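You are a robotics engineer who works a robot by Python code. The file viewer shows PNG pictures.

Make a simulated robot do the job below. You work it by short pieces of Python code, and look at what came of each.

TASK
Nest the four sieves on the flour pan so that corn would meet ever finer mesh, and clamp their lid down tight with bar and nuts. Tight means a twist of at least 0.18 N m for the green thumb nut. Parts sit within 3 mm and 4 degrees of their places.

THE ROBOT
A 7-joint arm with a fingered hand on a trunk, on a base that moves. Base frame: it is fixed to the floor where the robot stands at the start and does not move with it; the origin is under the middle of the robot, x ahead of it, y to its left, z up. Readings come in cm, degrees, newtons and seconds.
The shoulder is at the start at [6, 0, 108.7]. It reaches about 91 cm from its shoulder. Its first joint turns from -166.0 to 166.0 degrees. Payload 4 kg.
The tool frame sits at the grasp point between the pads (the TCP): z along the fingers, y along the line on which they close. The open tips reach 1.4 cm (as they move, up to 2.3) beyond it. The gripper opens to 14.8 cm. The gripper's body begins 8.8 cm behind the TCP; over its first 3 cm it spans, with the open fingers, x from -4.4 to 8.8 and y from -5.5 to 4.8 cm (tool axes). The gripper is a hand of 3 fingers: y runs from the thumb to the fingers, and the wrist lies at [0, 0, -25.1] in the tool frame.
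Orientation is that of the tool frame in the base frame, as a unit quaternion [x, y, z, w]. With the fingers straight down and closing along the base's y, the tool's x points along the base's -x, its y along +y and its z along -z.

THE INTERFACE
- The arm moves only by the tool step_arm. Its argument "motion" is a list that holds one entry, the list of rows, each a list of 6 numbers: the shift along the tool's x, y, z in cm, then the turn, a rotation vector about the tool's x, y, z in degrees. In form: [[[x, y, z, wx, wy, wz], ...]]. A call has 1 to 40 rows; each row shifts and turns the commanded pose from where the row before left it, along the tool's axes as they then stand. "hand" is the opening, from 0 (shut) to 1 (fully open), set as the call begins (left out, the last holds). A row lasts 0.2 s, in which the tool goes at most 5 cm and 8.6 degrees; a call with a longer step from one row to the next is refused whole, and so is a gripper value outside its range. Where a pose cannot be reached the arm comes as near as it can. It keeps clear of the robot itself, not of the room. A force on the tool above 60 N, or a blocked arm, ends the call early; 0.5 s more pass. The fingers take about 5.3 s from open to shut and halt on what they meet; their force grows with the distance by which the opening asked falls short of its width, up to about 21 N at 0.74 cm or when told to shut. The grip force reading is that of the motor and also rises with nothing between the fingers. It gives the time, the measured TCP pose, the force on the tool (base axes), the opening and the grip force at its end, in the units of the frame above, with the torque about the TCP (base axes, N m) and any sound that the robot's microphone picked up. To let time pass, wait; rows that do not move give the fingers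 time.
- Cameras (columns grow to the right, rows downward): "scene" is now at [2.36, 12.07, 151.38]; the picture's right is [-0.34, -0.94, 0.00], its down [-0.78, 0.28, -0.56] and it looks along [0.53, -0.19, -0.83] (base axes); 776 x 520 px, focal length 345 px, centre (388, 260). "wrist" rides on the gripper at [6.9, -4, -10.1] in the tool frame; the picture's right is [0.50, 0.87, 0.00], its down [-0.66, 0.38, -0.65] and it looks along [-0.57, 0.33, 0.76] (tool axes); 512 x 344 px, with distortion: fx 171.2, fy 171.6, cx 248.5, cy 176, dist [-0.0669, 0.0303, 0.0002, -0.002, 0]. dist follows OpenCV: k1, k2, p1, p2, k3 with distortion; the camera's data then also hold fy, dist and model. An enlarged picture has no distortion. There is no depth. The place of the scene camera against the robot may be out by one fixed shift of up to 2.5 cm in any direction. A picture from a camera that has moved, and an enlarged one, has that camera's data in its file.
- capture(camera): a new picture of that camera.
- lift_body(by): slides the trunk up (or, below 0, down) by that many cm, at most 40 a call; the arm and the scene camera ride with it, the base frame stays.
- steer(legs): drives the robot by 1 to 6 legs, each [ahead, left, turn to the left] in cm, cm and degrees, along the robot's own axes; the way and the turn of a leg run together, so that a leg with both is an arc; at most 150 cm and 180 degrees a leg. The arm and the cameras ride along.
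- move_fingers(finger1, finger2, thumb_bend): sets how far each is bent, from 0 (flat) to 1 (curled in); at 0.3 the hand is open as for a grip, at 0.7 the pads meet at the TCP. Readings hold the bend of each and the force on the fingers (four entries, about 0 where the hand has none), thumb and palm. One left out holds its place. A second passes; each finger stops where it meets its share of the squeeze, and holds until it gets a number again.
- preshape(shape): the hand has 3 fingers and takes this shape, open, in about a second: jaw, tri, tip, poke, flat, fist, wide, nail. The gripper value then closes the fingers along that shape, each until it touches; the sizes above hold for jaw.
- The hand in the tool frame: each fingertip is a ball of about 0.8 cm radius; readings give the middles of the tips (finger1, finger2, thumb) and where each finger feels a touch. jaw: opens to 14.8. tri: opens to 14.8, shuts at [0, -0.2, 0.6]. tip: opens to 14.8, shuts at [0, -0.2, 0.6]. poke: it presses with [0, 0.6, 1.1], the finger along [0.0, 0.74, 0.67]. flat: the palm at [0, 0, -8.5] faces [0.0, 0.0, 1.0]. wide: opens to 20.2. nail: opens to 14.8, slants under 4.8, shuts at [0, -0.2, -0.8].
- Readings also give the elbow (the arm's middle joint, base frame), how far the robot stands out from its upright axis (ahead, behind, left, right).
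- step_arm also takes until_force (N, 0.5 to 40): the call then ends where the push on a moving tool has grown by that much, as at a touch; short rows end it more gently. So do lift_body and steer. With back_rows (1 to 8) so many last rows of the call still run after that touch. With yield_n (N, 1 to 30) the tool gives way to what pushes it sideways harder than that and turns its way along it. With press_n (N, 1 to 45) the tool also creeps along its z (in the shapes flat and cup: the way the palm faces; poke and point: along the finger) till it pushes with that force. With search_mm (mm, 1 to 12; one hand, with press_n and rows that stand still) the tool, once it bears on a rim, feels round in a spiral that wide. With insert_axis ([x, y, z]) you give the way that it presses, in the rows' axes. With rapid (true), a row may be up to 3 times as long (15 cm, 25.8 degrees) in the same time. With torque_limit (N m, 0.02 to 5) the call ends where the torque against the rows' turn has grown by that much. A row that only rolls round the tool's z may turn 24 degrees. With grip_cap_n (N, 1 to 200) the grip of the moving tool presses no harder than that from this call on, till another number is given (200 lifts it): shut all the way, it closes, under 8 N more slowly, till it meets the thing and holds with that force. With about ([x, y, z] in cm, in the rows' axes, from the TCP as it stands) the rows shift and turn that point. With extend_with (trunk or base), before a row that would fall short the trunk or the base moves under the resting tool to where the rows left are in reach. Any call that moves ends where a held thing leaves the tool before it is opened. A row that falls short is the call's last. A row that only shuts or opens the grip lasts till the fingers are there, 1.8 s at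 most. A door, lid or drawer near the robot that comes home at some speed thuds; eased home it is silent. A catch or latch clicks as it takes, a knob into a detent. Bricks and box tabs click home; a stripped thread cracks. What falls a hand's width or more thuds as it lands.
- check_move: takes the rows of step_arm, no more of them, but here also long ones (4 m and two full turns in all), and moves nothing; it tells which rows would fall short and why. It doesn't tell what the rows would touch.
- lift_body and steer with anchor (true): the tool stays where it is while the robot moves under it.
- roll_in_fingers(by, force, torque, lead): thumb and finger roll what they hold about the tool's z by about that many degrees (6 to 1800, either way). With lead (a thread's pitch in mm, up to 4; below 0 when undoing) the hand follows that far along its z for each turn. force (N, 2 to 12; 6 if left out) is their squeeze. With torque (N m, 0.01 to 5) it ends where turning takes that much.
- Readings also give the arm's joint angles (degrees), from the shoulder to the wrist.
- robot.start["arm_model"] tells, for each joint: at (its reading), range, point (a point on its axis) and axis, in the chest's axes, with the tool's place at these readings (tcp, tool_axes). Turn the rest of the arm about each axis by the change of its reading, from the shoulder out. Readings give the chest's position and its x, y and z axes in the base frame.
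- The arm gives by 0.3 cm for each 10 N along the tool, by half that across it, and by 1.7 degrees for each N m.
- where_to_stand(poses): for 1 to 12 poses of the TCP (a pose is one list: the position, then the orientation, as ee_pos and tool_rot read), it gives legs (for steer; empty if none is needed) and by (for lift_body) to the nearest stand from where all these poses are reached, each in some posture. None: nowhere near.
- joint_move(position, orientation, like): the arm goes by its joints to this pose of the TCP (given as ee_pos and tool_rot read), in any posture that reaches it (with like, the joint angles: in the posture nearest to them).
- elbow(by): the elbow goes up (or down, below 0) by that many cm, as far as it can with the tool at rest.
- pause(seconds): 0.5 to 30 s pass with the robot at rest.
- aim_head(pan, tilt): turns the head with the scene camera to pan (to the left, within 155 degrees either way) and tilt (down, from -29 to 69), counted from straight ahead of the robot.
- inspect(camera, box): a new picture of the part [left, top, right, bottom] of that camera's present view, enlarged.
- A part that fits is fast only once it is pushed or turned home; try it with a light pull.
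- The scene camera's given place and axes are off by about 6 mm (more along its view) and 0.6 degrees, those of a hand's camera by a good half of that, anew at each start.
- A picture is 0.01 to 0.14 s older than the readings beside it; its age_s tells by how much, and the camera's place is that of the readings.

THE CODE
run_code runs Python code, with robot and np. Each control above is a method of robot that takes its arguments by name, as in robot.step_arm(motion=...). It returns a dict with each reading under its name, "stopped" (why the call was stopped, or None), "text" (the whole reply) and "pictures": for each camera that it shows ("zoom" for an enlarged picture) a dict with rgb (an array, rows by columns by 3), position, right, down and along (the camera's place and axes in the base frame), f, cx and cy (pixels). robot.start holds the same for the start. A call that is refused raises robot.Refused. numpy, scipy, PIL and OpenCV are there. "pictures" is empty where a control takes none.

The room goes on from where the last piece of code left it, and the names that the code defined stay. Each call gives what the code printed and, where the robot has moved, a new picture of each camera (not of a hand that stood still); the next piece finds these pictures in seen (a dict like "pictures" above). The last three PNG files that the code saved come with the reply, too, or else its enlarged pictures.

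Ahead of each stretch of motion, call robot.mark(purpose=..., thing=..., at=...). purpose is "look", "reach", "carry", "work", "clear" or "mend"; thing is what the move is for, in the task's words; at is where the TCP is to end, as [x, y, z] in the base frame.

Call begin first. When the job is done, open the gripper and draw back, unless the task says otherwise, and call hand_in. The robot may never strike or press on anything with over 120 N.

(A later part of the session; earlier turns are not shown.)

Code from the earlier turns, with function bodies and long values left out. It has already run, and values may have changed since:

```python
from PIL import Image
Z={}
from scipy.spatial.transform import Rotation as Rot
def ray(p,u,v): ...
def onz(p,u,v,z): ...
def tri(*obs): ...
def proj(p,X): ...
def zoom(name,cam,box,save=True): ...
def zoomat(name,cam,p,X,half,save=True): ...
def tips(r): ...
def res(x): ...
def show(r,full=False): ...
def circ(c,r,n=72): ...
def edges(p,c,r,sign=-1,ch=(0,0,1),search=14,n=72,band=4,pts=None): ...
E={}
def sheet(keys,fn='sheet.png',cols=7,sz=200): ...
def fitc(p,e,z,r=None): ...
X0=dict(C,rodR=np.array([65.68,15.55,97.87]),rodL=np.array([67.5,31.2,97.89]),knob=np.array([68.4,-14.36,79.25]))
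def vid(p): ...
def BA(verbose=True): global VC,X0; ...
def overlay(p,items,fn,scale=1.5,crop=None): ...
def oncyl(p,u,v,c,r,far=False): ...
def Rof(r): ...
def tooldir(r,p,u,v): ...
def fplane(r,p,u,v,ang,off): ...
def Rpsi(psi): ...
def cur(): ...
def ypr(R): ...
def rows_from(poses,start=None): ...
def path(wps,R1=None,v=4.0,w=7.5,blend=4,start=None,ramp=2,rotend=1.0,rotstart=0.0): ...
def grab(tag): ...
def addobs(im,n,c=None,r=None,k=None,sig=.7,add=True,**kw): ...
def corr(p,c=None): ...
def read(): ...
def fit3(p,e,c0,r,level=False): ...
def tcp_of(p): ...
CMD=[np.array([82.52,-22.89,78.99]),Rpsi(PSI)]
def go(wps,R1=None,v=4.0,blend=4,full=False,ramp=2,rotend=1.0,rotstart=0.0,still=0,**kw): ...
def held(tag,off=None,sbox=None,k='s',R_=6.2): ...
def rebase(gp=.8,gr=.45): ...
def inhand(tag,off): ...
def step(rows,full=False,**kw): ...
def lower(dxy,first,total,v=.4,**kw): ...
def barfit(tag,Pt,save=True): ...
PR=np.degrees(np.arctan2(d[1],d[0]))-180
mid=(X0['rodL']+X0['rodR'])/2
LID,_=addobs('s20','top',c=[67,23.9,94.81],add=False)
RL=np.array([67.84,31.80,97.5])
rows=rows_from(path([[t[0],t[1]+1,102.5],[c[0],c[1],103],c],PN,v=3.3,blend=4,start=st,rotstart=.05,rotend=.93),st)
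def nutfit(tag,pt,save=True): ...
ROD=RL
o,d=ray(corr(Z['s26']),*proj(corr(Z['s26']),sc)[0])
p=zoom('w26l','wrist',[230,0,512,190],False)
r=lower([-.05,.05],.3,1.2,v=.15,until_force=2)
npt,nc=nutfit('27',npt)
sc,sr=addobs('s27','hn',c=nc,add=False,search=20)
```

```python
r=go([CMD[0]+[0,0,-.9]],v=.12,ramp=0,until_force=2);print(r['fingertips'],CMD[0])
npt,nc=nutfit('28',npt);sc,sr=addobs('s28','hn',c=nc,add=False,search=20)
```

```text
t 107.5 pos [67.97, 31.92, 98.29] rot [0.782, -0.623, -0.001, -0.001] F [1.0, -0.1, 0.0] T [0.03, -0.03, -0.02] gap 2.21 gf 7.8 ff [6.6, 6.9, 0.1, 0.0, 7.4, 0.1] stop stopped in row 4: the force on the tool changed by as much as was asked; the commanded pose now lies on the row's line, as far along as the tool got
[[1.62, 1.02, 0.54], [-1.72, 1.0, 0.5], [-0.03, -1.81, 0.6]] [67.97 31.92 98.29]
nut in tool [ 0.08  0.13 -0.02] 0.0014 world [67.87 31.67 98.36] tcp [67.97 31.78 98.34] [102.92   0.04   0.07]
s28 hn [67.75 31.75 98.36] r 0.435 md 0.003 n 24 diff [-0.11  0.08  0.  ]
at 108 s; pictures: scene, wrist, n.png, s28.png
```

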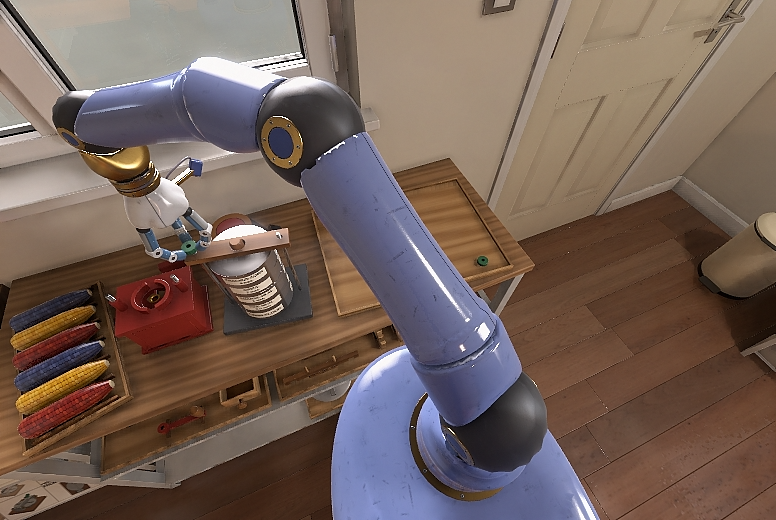

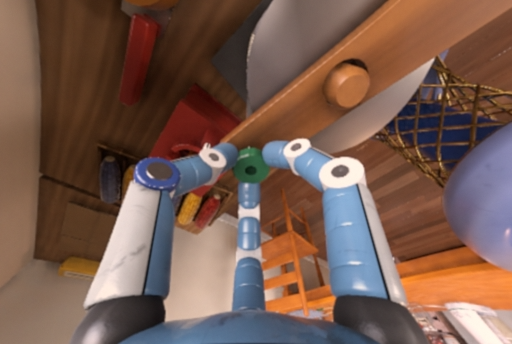

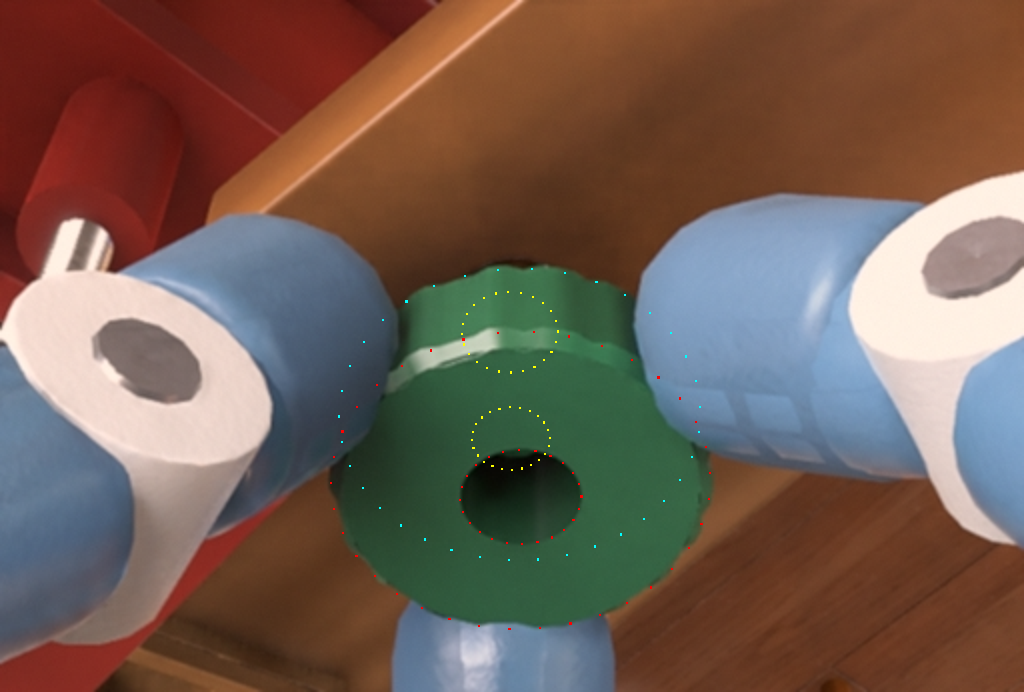

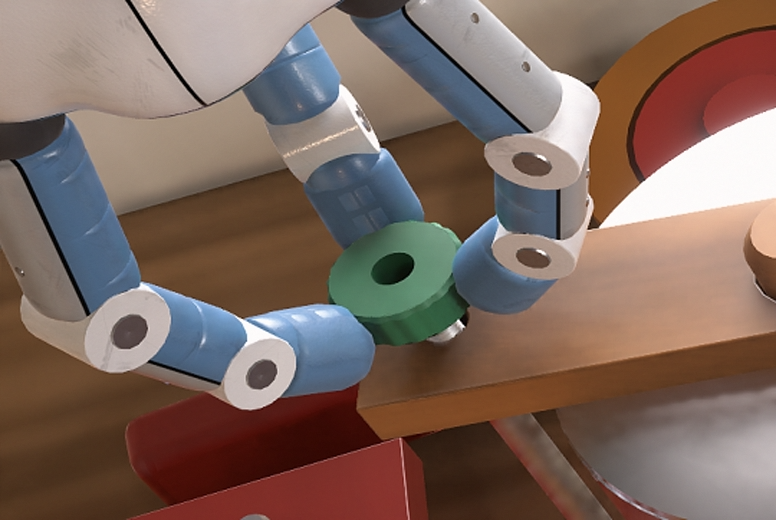

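```python
robot.mark(purpose='work',thing='green thumb nut',at=[RL[0],RL[1],97.6])
try:
    r=step([[0,0,0,0,0,15.]]*20,True,press_n=2,torque_limit=.15,about=[.05,.14,0])
except robot.Refused as e:
    print('refused',e)
    r=step([[0,0,0,0,0,8.3]]*36,True,press_n=2,torque_limit=.15,about=[.05,.14,0])
npt,nc=nutfit('29',npt);sc,sr=addobs('s29','hn',c=nc,add=False,search=20)
```

```text
time: 112.0
ee_pos: [67.88, 31.86, 97.83]
tool_rot: [0.989, -0.15, 0.002, -0.004]
ft_force: [3.4, 1.9, 2.4]
torque: [-0.05, -0.06, 0.04]
finger_gap: 2.41
grasp_force: 7.8
shape: tip
bend: [0.64, 0.64, 0.64]
finger forces: [7.4, 6.2, 0.0, 0.0, 8.6, 0.0]
fingertips: [[1.79, 1.06, 0.5], [-1.72, 1.0, 0.5], [-0.03, -1.81, 0.6]]
touch: [[1.34, 0.8, 0.41], [-1.19, 0.66, 0.48], [0.01, -1.16, 0.61]]
joint angles: [-52.2, 44.5, -25.9, 68.8, 19.2, 70.2, 133.7]
elbow: [39.97, 16.34, 130.38]
joints allow a turn about the tool's z of: [50.0, -340.0]
trunk travel left (down, up): [-52.2, 6.8]
robot x, y, heading: [16.71, -2.9, -0.2]
stands out: [61.5, 31.7, 41.2, 29.2]
chest position: [16.57, -2.79, 108.66]
chest axes: [[1.0, -0.0035, -0.0003], [0.0035, 1.0, -0.0003], [0.0003, 0.0003, 1.0]]
head pan, tilt: [-19.9, 55.6]
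nut in tool [ 0.11  0.09 -0.11] 0.002 world [67.96 31.81 97.99] tcp [67.87 31.92 97.88] [162.73  -0.39   0.44]
Traceback (most recent call last):
  File "code50", line 8, in <module>
    npt,nc=nutfit('29',npt);sc,sr=addobs('s29','hn',c=nc,add=False,search=20)
                                  ~~~~~~^^^^^^^^^^^^^^^^^^^^^^^^^^^^^^^^^^^^^
  File "code15", line 7, in addobs
    E[im,n]=edges(Z[im],c,r or RAD[k],**o);cc,rr,uv,md=fitc(Z[im],E[im,n],c[2])
                                                       ~~~~^^^^^^^^^^^^^^^^^^^^
  File "code10", line 3, in fitc
    q=corr(p);X=np.array([onz(q,*a,z) for a in e])[:,:2]
                ~~~~~~~~~~~~~~~~~~~~~~~~~~~~~~~~~~^^^^^^
IndexError: too many indices for array: array is 1-dimensional, but 2 were indexed
at 112 s; pictures: scene, wrist, n.png, s29.png
```

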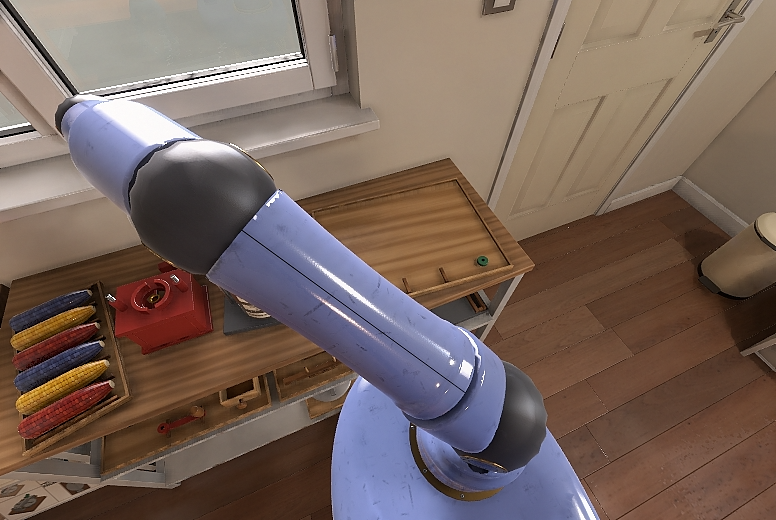

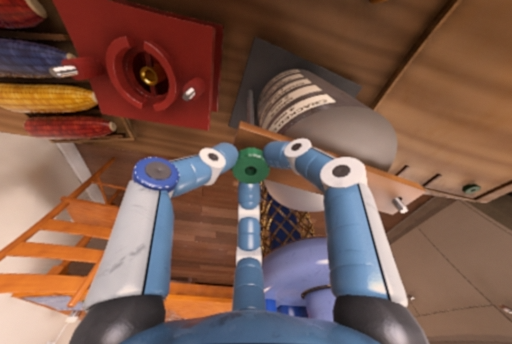

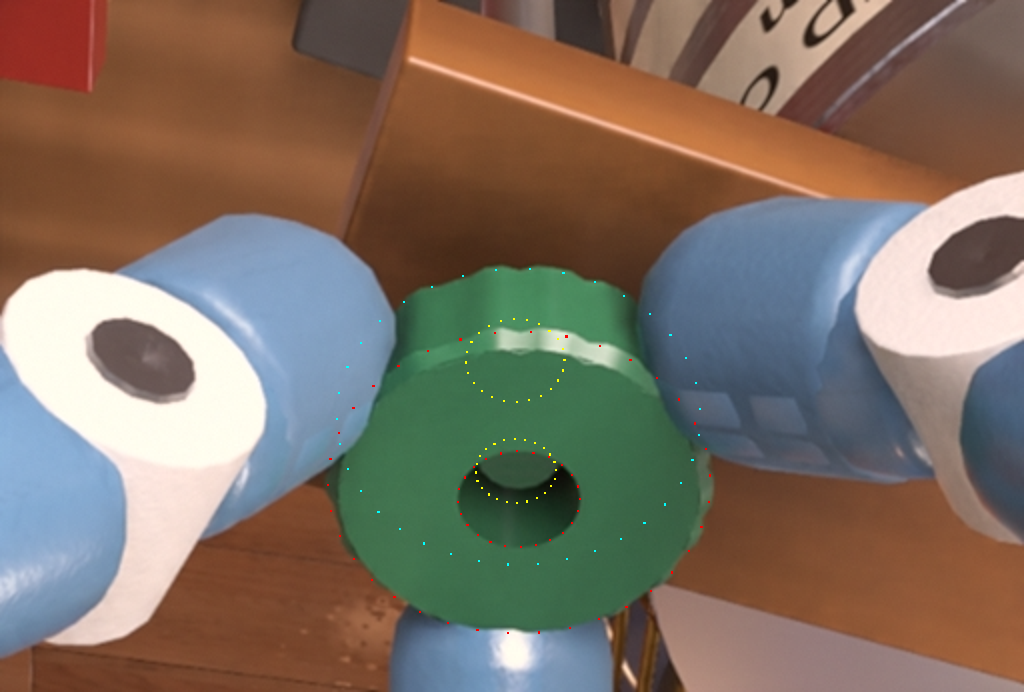

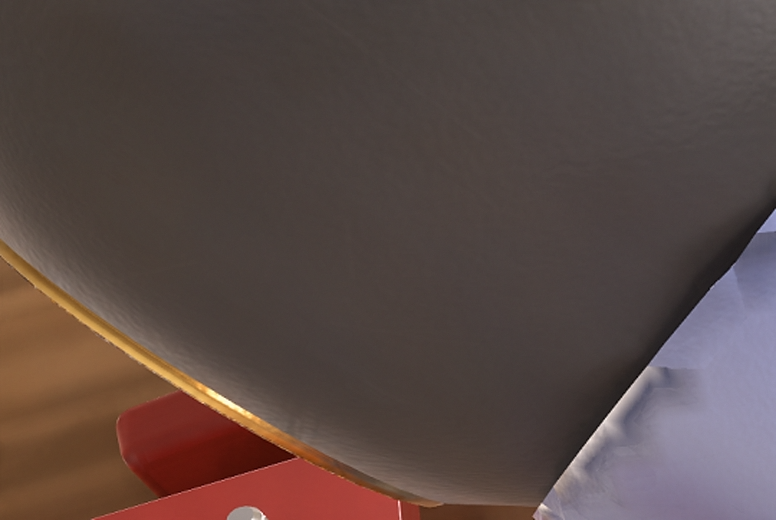

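```python
zoom('w29r','wrist',[360,165,450,225])
r=show(robot.roll_in_fingers(by=540,force=8,torque=.12,lead=4),True);CMD[:]=cur()
npt,nc=nutfit('30',npt)
zoom('w30r','wrist',[360,165,450,225]);
Image.fromarray(np.hstack([Z['w29r']['rgb'],Z['w30r']['rgb']])).save('a.png');Image.open('n.png').save('b.png')
```

```text
time: 142.0
ee_pos: [67.98, 31.73, 97.38]
tool_rot: [0.988, -0.152, -0.003, -0.005]
ft_force: [0.1, -0.8, 0.6]
mean force: [-0.4, -0.25, 0.15]
torque: [-0.02, 0.0, 0.0]
finger_gap: 3.3
grasp_force: 0.0
shape: tip
bend: [0.61, 0.61, 0.61]
finger forces: [0.1, 0.1, 0.0, 0.1, 0.1, 0.1]
fingertips: [[2.07, 1.31, 0.68], [-2.19, 1.17, 0.6], [-0.03, -2.37, 0.6]]
joint angles: [-49.4, 44.3, -21.6, 68.5, 16.7, 70.0, 135.1]
elbow: [40.39, 15.47, 129.9]
trunk travel left (down, up): [-52.2, 6.8]
robot x, y, heading: [16.71, -2.9, -0.2]
stands out: [61.8, 31.7, 41.5, 29.2]
chest position: [16.55, -2.79, 108.65]
chest axes: [[1.0, -0.0033, -0.0001], [0.0033, 1.0, -0.0002], [0.0001, 0.0002, 1.0]]
head pan, tilt: [-19.9, 55.6]
fingers rolled: 540.0
strokes: 4
nut in tool [-0.01  0.01 -0.27] 0.0019 world [68.   31.74 97.76] tcp [68.   31.75 97.49] [162.49   0.31   0.64]
at 142 s; pictures: scene, wrist, w30r.png, a.png, b.png
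```

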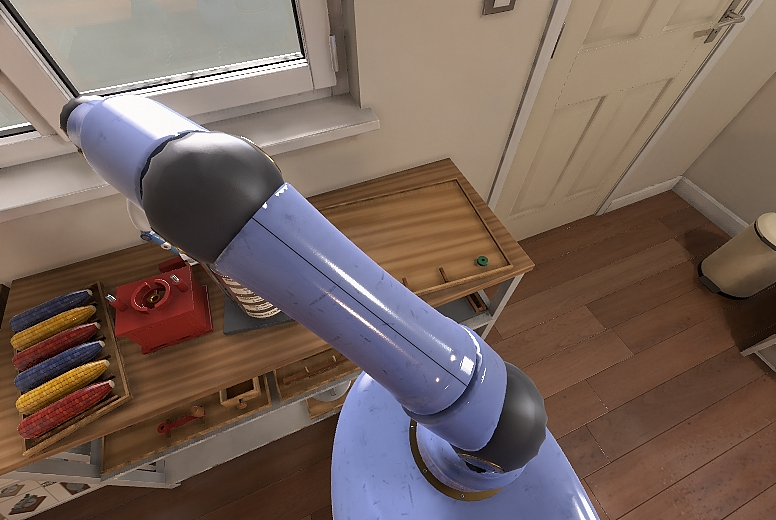

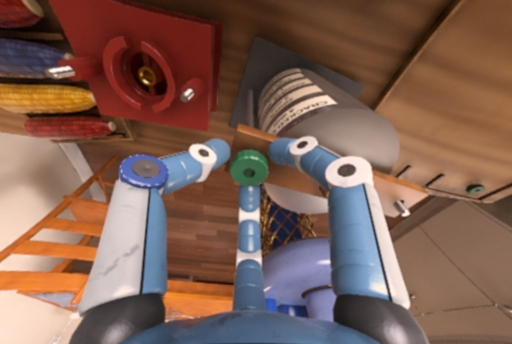

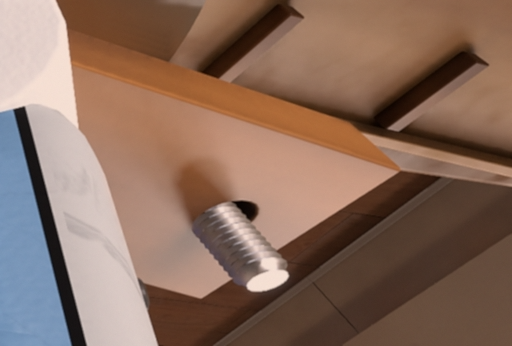

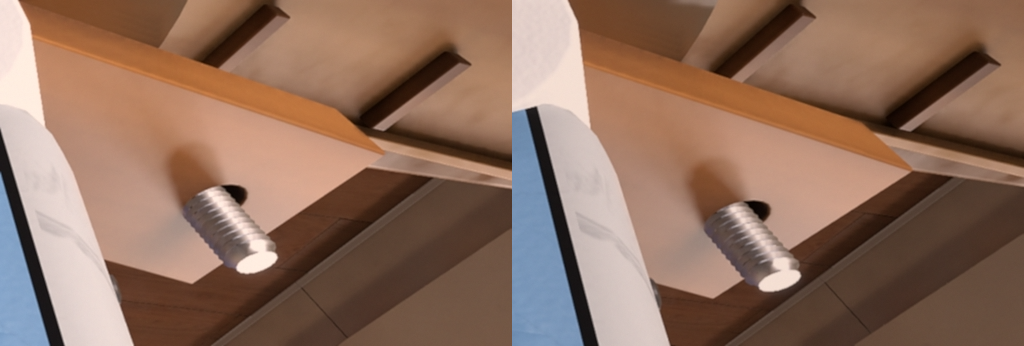

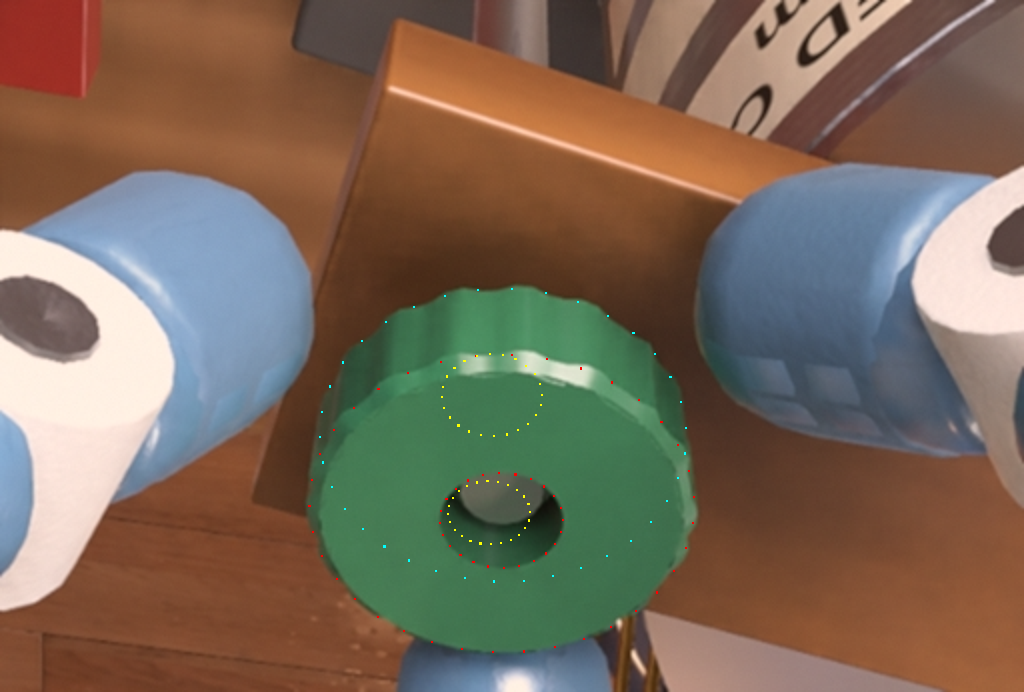

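```python
def unwind(deg,dz=0,dxy=(0,0),n=13,hand=.26):
    p,R=CMD;rows=[]
    tilt=Rot.from_matrix(R.T@Rpsi(ypr(R)[0])).as_rotvec(degrees=True)
    if abs(dz)>.02 or np.hypot(*dxy)>.02: rows.append([float(a) for a in np.r_[R.T@np.array([dxy[0],dxy[1],dz]),tilt[:2]*.7,-4]]);deg-=4
    return step(rows+[[0,0,0,0,0,-deg/n]]*n,hand=hand)
def turn(deg=300,n=14,lim=.15,cap=8,press=1.5,**kw):
    r=step([[0.]*6],hand=0.0,grip_cap_n=cap);print('  tips',r['fingertips'])
    r=step([[0,0,0,0,0,deg/n]]*n,press_n=press,torque_limit=lim,**kw);print('  tips',r['fingertips'],'j',r['joint angles'],r.get('sound'))
    return r
CMD[:]=np.array([67.99,31.74,97.43]),Rot.from_matrix([Rof(r),tcp_of(Z['w30'])[1]]).mean().as_matrix()
r=unwind(300,dz=.42);print(r['joint angles'])
npt,nc=nutfit('31',np.array([0,0,.15]));Image.open('n.png').save('a.png')
```

```text
t 145.4 pos [67.78, 31.69, 97.92] rot [0.781, -0.625, -0.002, 0.0] F [-0.3, -1.2, 0.1] T [-0.01, 0.01, 0.01] gap 3.88 gf 0.0 ff [0.0, 0.1, 0.0, 0.0, 0.0, 0.0] stop None
[-16.0, 48.2, 40.4, 68.2, -30.0, 73.6, -138.0]
nut in tool [-0.   -0.04  0.11] 0.0018 world [67.85 31.75 97.76] tcp [67.82 31.74 97.87] [102.54   0.02   0.09]
at 145 s; pictures: scene, wrist, n.png, s31.png, a.png
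```

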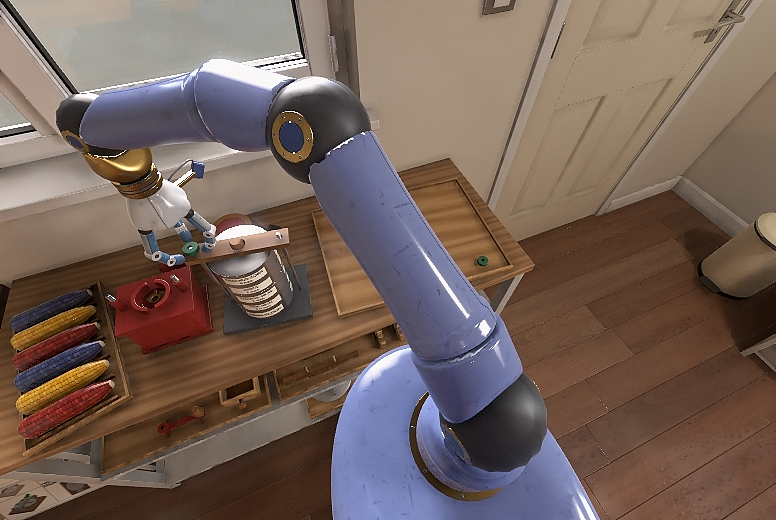

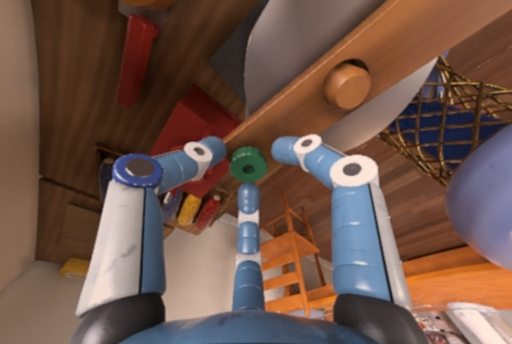

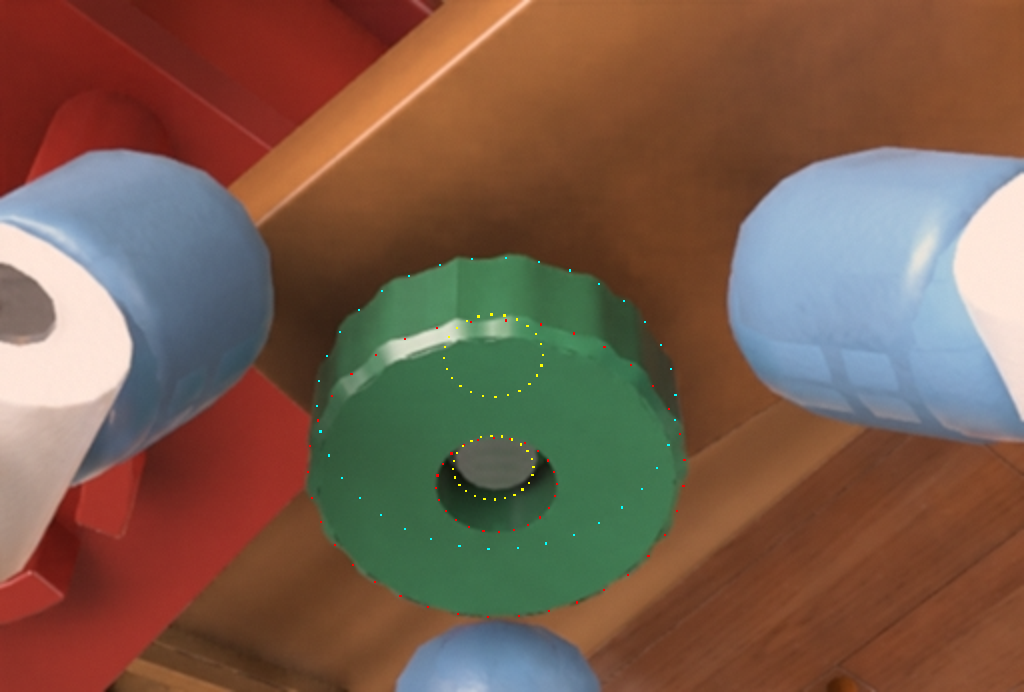

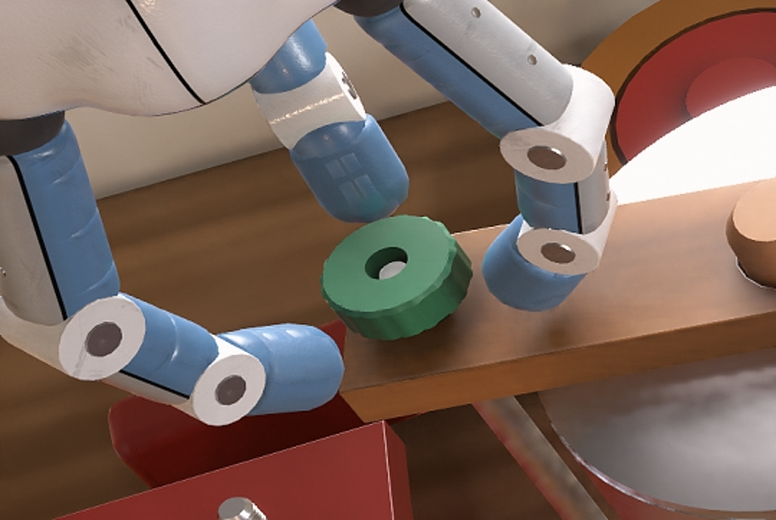

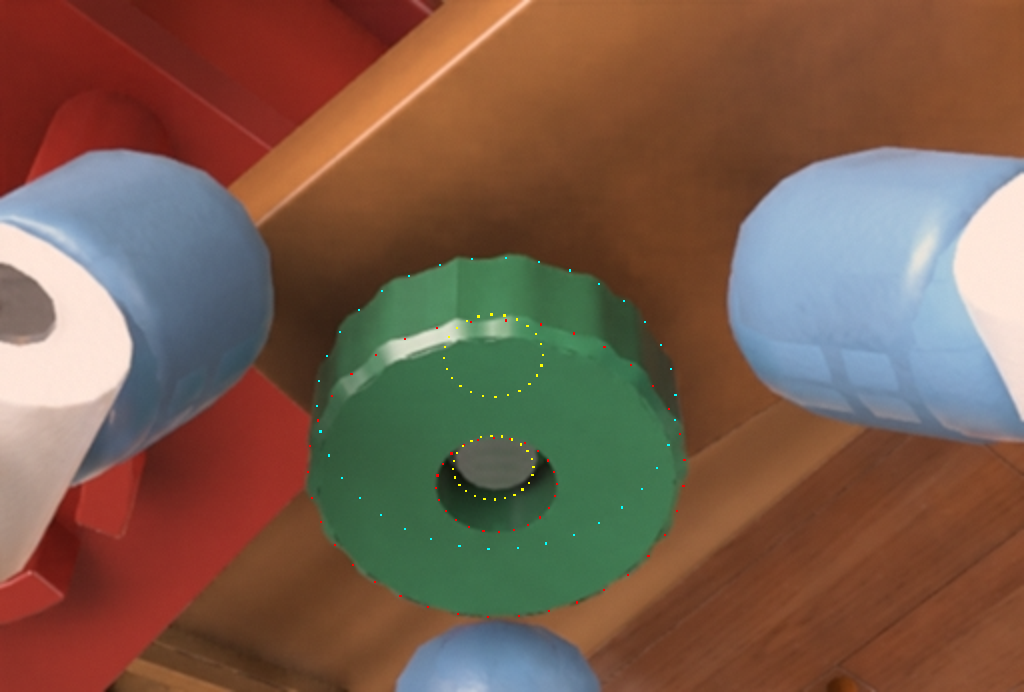

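```python
def depth(tag):
    p=Z['w'+tag];t,R=tcp_of(p);c,_,_=fit3(p,E['w'+tag,'hn'],t,.44,True)
    u,v=proj(corr(p),c)[0];return Image.fromarray(p['rgb']).crop([int(u-110),int(v-125),int(u+110),int(v+80)]).resize((660,615),Image.BICUBIC)
r=turn(300,15,lim=.12,cap=8)
npt,nc=nutfit('32',np.array([0,0,.1]))
Image.fromarray(np.hstack([depth('30'),depth('32')])).save('a.png');zoom('w32r','wrist',[360,165,450,225]);
```

```text
t 147.3 pos [67.81, 31.69, 97.9] rot [0.781, -0.625, -0.003, 0.0] F [-0.6, -0.5, 0.4] T [-0.01, 0.03, 0.0] gap 2.41 gf 6.6 ff [6.5, 5.3, 0.1, 0.0, 5.8, 0.0] stop None
  tips [[1.58, 0.92, 0.65], [-1.63, 1.06, 0.57], [-0.06, -1.91, 0.62]]
t 150.7 pos [67.92, 31.83, 97.7] rot [0.988, -0.152, 0.001, -0.004] F [2.3, 0.9, 0.8] T [0.04, -0.03, 0.03] gap 2.28 gf 8.4 ff [7.9, 5.8, 0.1, 0.0, 8.8, 0.0] stop None
  tips [[1.58, 0.92, 0.65], [-1.69, 0.9, 0.48], [-0.06, -1.91, 0.62]] j [-49.9, 44.0, -21.9, 68.8, 16.3, 69.8, 135.4] None
nut in tool [ 0.   -0.05  0.02] 0.0021 world [67.91 31.81 97.68] tcp [67.89 31.76 97.7 ] [162.52  -0.24   0.34]
at 151 s; pictures: scene, wrist, s32.png, a.png, w32r.png
```

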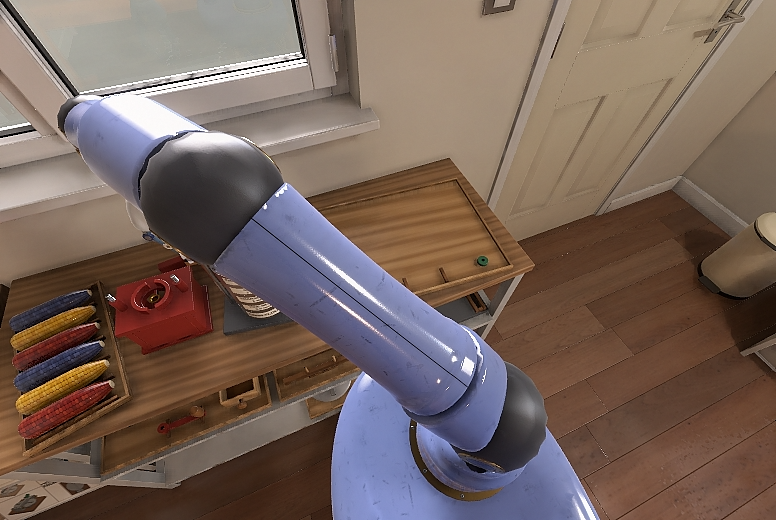

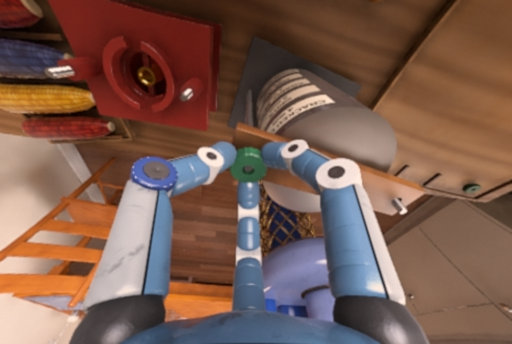

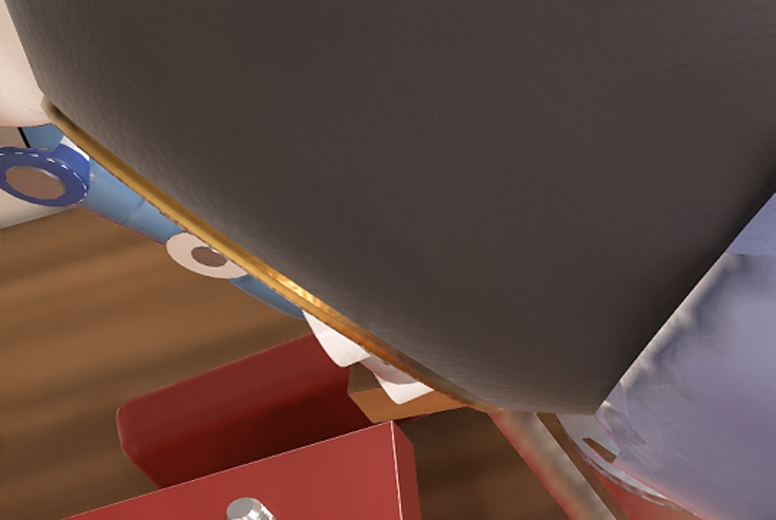

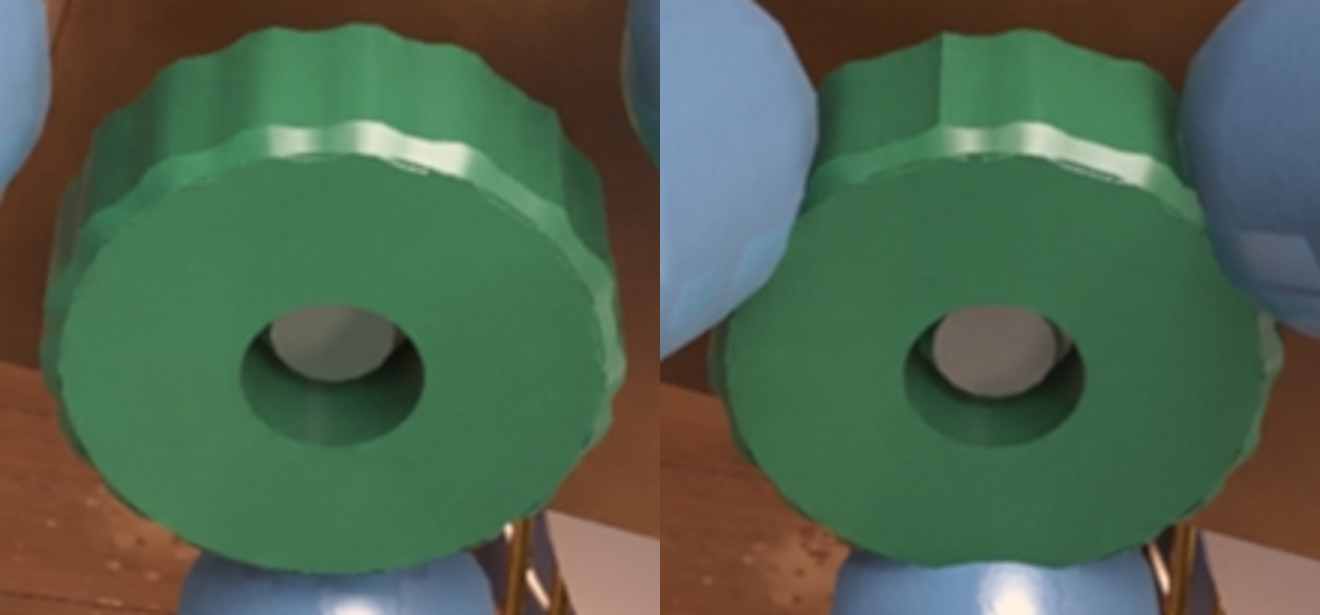

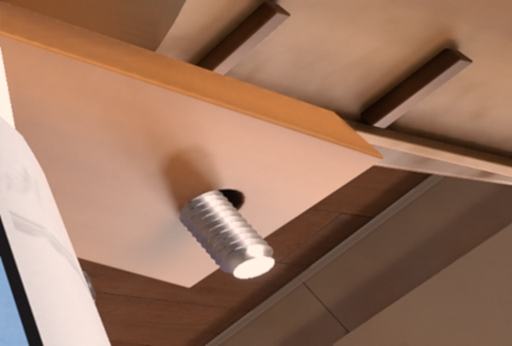

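```python
def stroke(tag,dz=.08,dxy=(0,0),lim=.12,cap=8,deg=300,n=15):
    global npt,nc
    step([[0.]*6],hand=.26)
    unwind(deg,dz=dz,dxy=dxy)
    r=turn(deg,n,lim=lim,cap=cap)
    npt,nc=nutfit(tag,np.array([0,0,.1]),False)
    return r
r=stroke('33',dz=.1)
Image.fromarray(np.hstack([depth('32'),depth('33')])).save('a.png');zoom('w33r','wrist',[360,165,450,225]);
```

```text
t 151.9 pos [67.85, 31.84, 97.64] rot [0.988, -0.153, -0.001, -0.003] F [-0.4, 0.2, 0.5] T [0.0, 0.02, 0.02] gap 3.92 gf 0.0 ff [0.0, 0.1, 0.0, 0.0, 0.1, 0.0] stop None
t 155.2 pos [67.9, 31.64, 97.59] rot [0.782, -0.624, -0.001, 0.002] F [0.2, 1.3, 0.0] T [0.0, 0.0, 0.05] gap 3.91 gf 0.1 ff [0.0, 0.0, 0.1, 0.0, 0.1, 0.1] stop None
t 156.3 pos [67.89, 31.68, 97.62] rot [0.78, -0.625, 0.0, 0.001] F [-0.4, 0.0, 0.0] T [0.0, -0.01, 0.05] gap 2.24 gf 6.7 ff [5.6, 6.4, 0.0, 0.1, 5.7, 0.1] stop None
  tips [[1.74, 0.83, 0.56], [-1.68, 0.94, 0.59], [-0.05, -1.9, 0.59]]
t 159.8 pos [67.86, 31.84, 97.49] rot [0.988, -0.155, -0.004, 0.001] F [-0.1, 0.4, 2.1] T [0.01, -0.01, 0.02] gap 2.35 gf 7.5 ff [7.5, 8.4, 0.1, 0.1, 8.4, 0.1] stop None
  tips [[1.6, 0.83, 0.68], [-1.58, 0.99, 0.59], [-0.05, -1.9, 0.59]] j [-49.7, 44.7, -21.8, 67.9, 16.3, 70.6, 135.7] None
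nut in tool [ 0.02 -0.05 -0.09] 0.0019 world [67.97 31.83 97.62] tcp [67.94 31.79 97.53] [162.36   0.4   -0.03]
at 160 s; pictures: scene, wrist, s33.png, a.png, w33r.png
```

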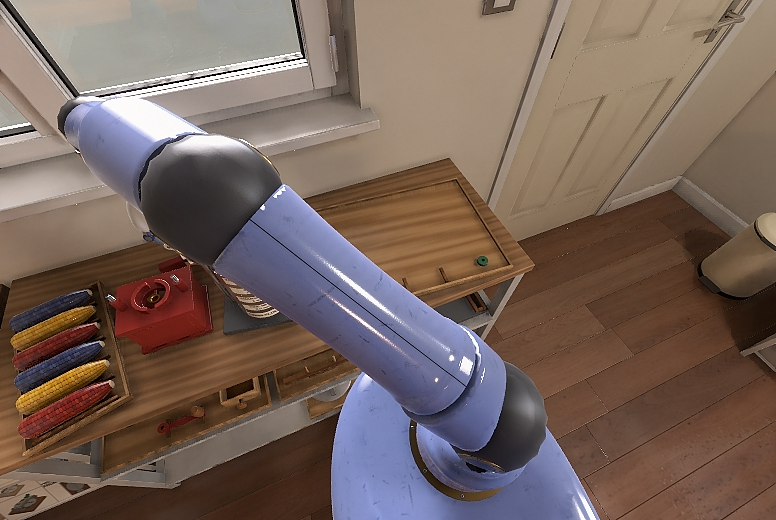

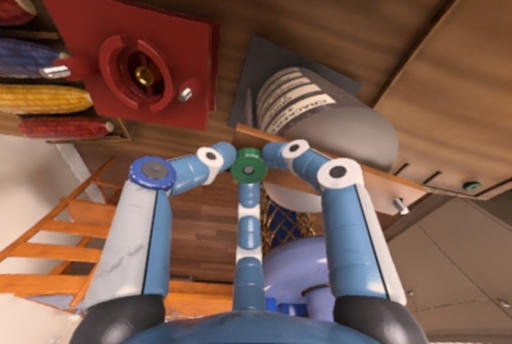

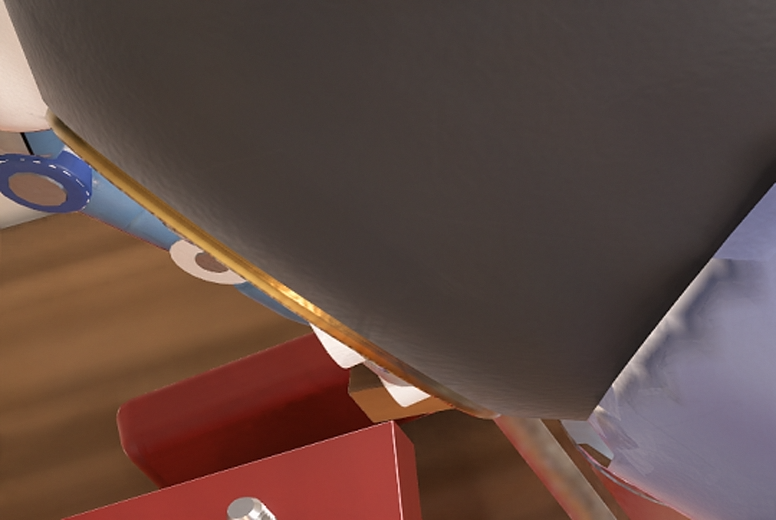

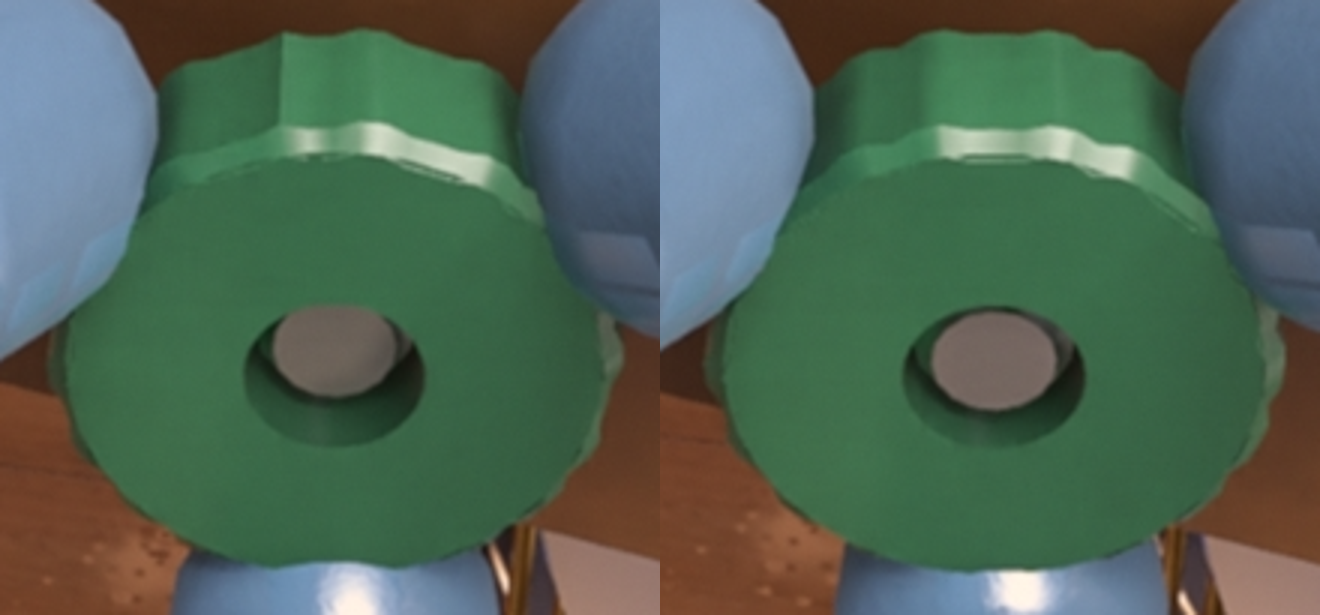

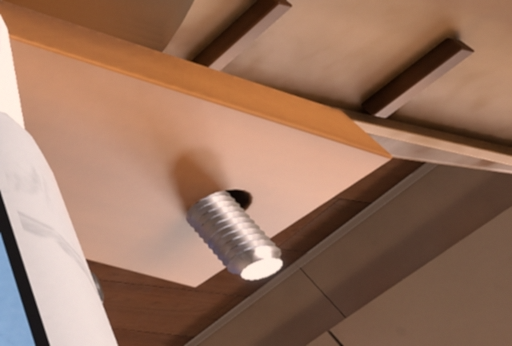

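```python
r=stroke('34',dz=.25,lim=.1)
Image.fromarray(np.hstack([depth('33'),depth('34')])).save('a.png');zoom('w34r','wrist',[360,165,450,225]);
```

```text
t 160.9 pos [67.86, 31.84, 97.46] rot [0.989, -0.15, -0.002, 0.002] F [0.1, 0.7, -1.0] T [-0.03, 0.02, 0.03] gap 3.76 gf 0.0 ff [0.0, 0.0, 0.0, 0.0, 0.1, 0.0] stop None
t 164.1 pos [67.94, 31.74, 97.64] rot [0.781, -0.624, -0.001, 0.002] F [0.5, 0.0, 0.4] T [0.0, -0.04, 0.02] gap 3.82 gf 0.0 ff [0.0, 0.0, 0.0, 0.0, 0.1, 0.0] stop None
t 165.3 pos [67.93, 31.78, 97.63] rot [0.779, -0.627, 0.0, 0.002] F [0.7, 0.3, 0.1] T [0.0, -0.01, 0.01] gap 2.41 gf 5.3 ff [4.9, 5.5, 0.0, 0.0, 5.6, 0.0] stop None
  tips [[1.76, 1.02, 0.62], [-1.68, 0.96, 0.52], [-0.09, -1.97, 0.55]]
t 168.8 pos [68.0, 31.72, 97.37] rot [0.988, -0.153, -0.001, -0.001] F [0.7, -0.9, 1.9] T [-0.05, -0.04, -0.01] gap 2.34 gf 5.6 ff [6.9, 7.6, 0.0, 0.0, 7.3, 0.1] stop None
  tips [[1.6, 0.94, 0.68], [-1.74, 0.9, 0.66], [-0.09, -1.97, 0.55]] j [-49.8, 44.4, -21.8, 68.4, 16.3, 70.1, 135.5] None
nut in tool [-0.02 -0.05  0.07] 0.0034 world [67.92 31.73 97.47] tcp [67.92 31.67 97.54] [162.43   0.09   0.11]
at 169 s; pictures: scene, wrist, s34.png, a.png, w34r.png
```

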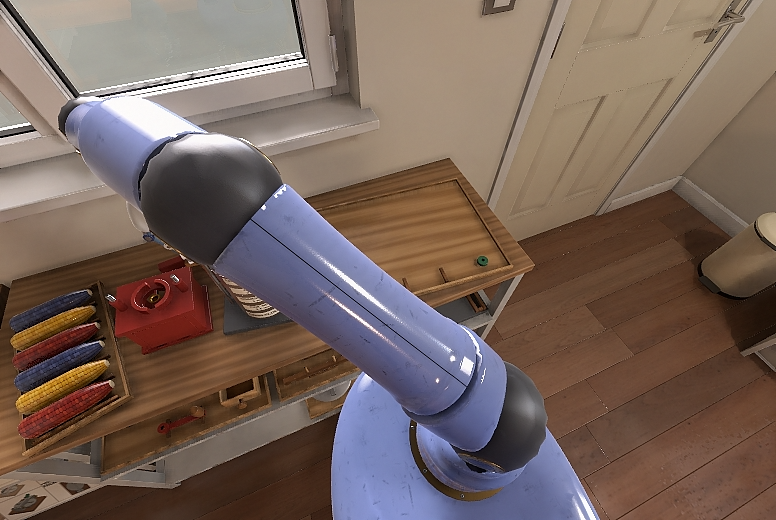

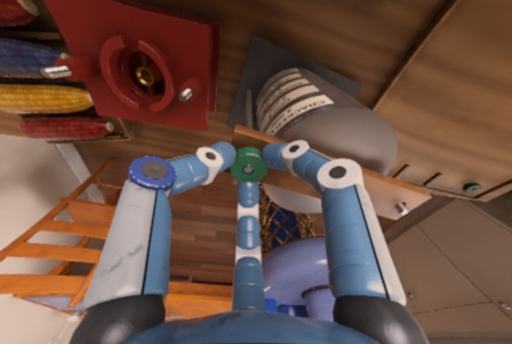

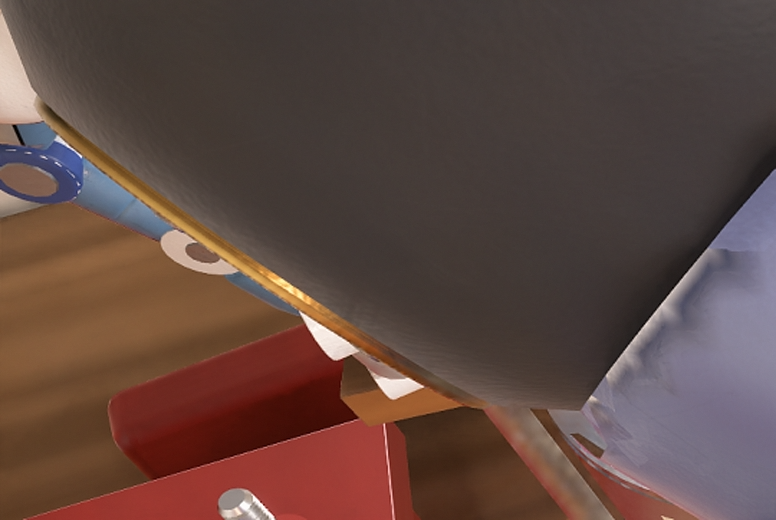

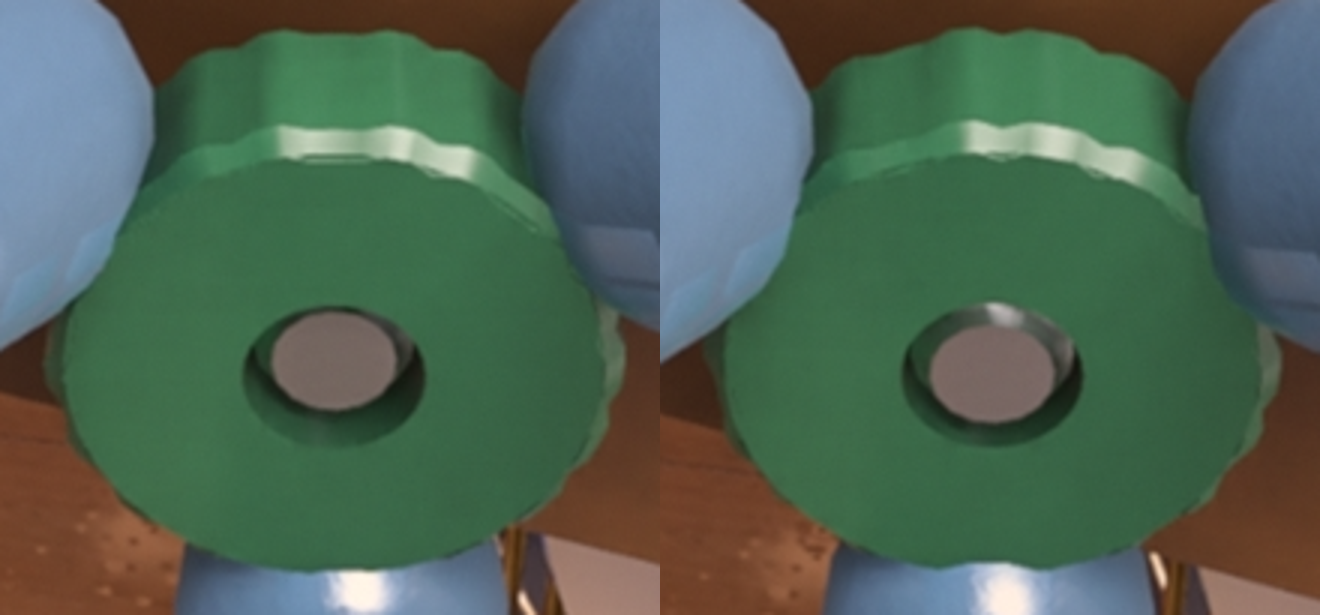

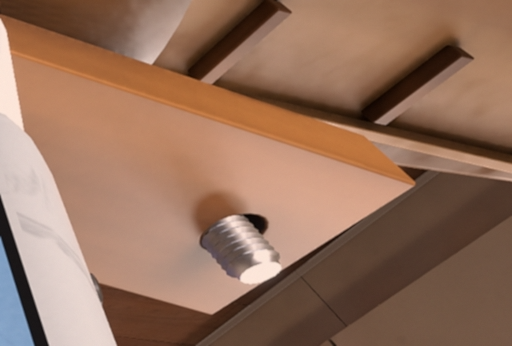

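```python
robot.mark(purpose='mend',thing='green thumb nut',at=[RL[0],RL[1],97.55])
r=step([[0,0,-.012,0,0,-15.]]*10);print(r['joint angles'])
npt,nc=nutfit('35',np.array([0,0,.1]),False)
zoomat('s35','scene',corr(Z['S35']),mid-[0,0,1],62,True)
zoomat('w35r','wrist',corr(Z['W35']),X0['rodR']-[0,0,1],55,True);
```

```text
t 171.3 pos [67.99, 31.75, 97.42] rot [0.401, 0.916, 0.001, 0.001] F [0.3, 2.3, -0.5] T [-0.01, -0.04, 0.01] gap 2.36 gf 7.8 ff [8.0, 8.2, 0.0, 0.0, 6.5, 0.0] stop None
[-32.1, 42.9, 9.9, 68.6, -7.3, 68.9, -0.9]
nut in tool [ 0.06 -0.01  0.05] 0.0022 world [67.89 31.82 97.51] tcp [67.94 31.79 97.55] [-47.22  -0.06   0.1 ]
at 171 s; pictures: scene, wrist, s35.png, w35r.png
```

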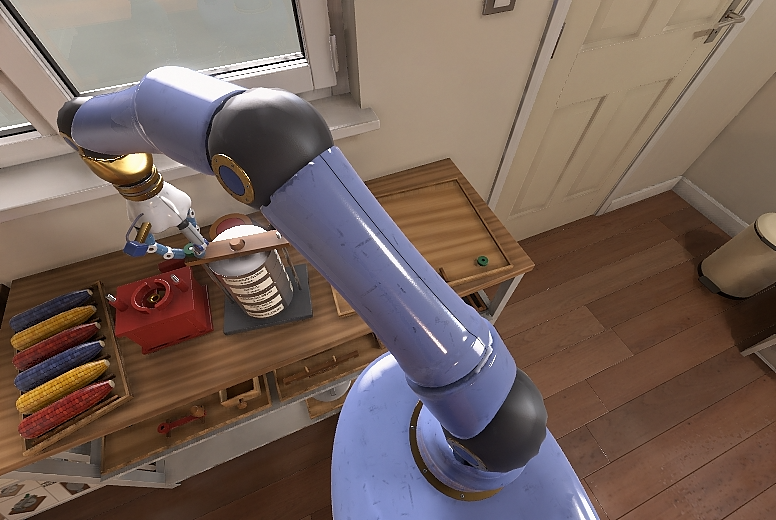

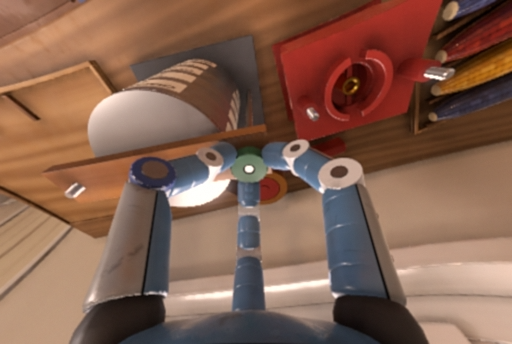

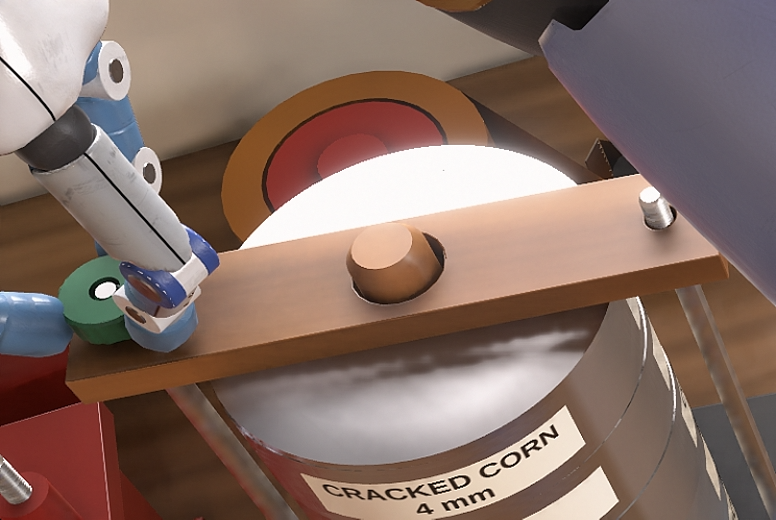

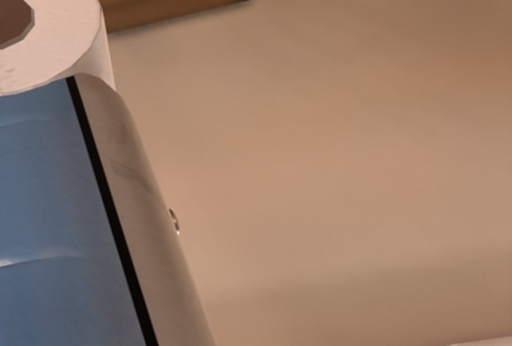

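```python
p=zoom('w35r','wrist',[35,135,135,205],True);q=Z['s35']
print('wrist corners vs scene')
cs=np.array([[66.96,23.78,96.02]])+np.array([Rpsi(PR)@[x,y,z] for x in np.linspace(-9.7,9.7,80) for y in(-2,2) for z in(0,1.2)])
overlay(p,[(cs,'lime'),(circ(X0['rodR'],.3,24),'red'),(circ(X0['rodR']-[0,0,1.48],.4,24),'yellow'),(circ(LID,6.2),'red')],'a.png',2.5)
Image.fromarray(np.vstack([Z['s24']['rgb'][140:420],Z['s35']['rgb'][140:420]])).resize((1552,1120),Image.BICUBIC).save('b.png');print(Z['s24']['cx'],Z['s24']['cy'],q['cx'],q['cy'])
```

```text
wrist corners vs scene
1339.2 363.3 1339.2 363.3
at 171 s; pictures: w35r.png, a.png, b.png
```

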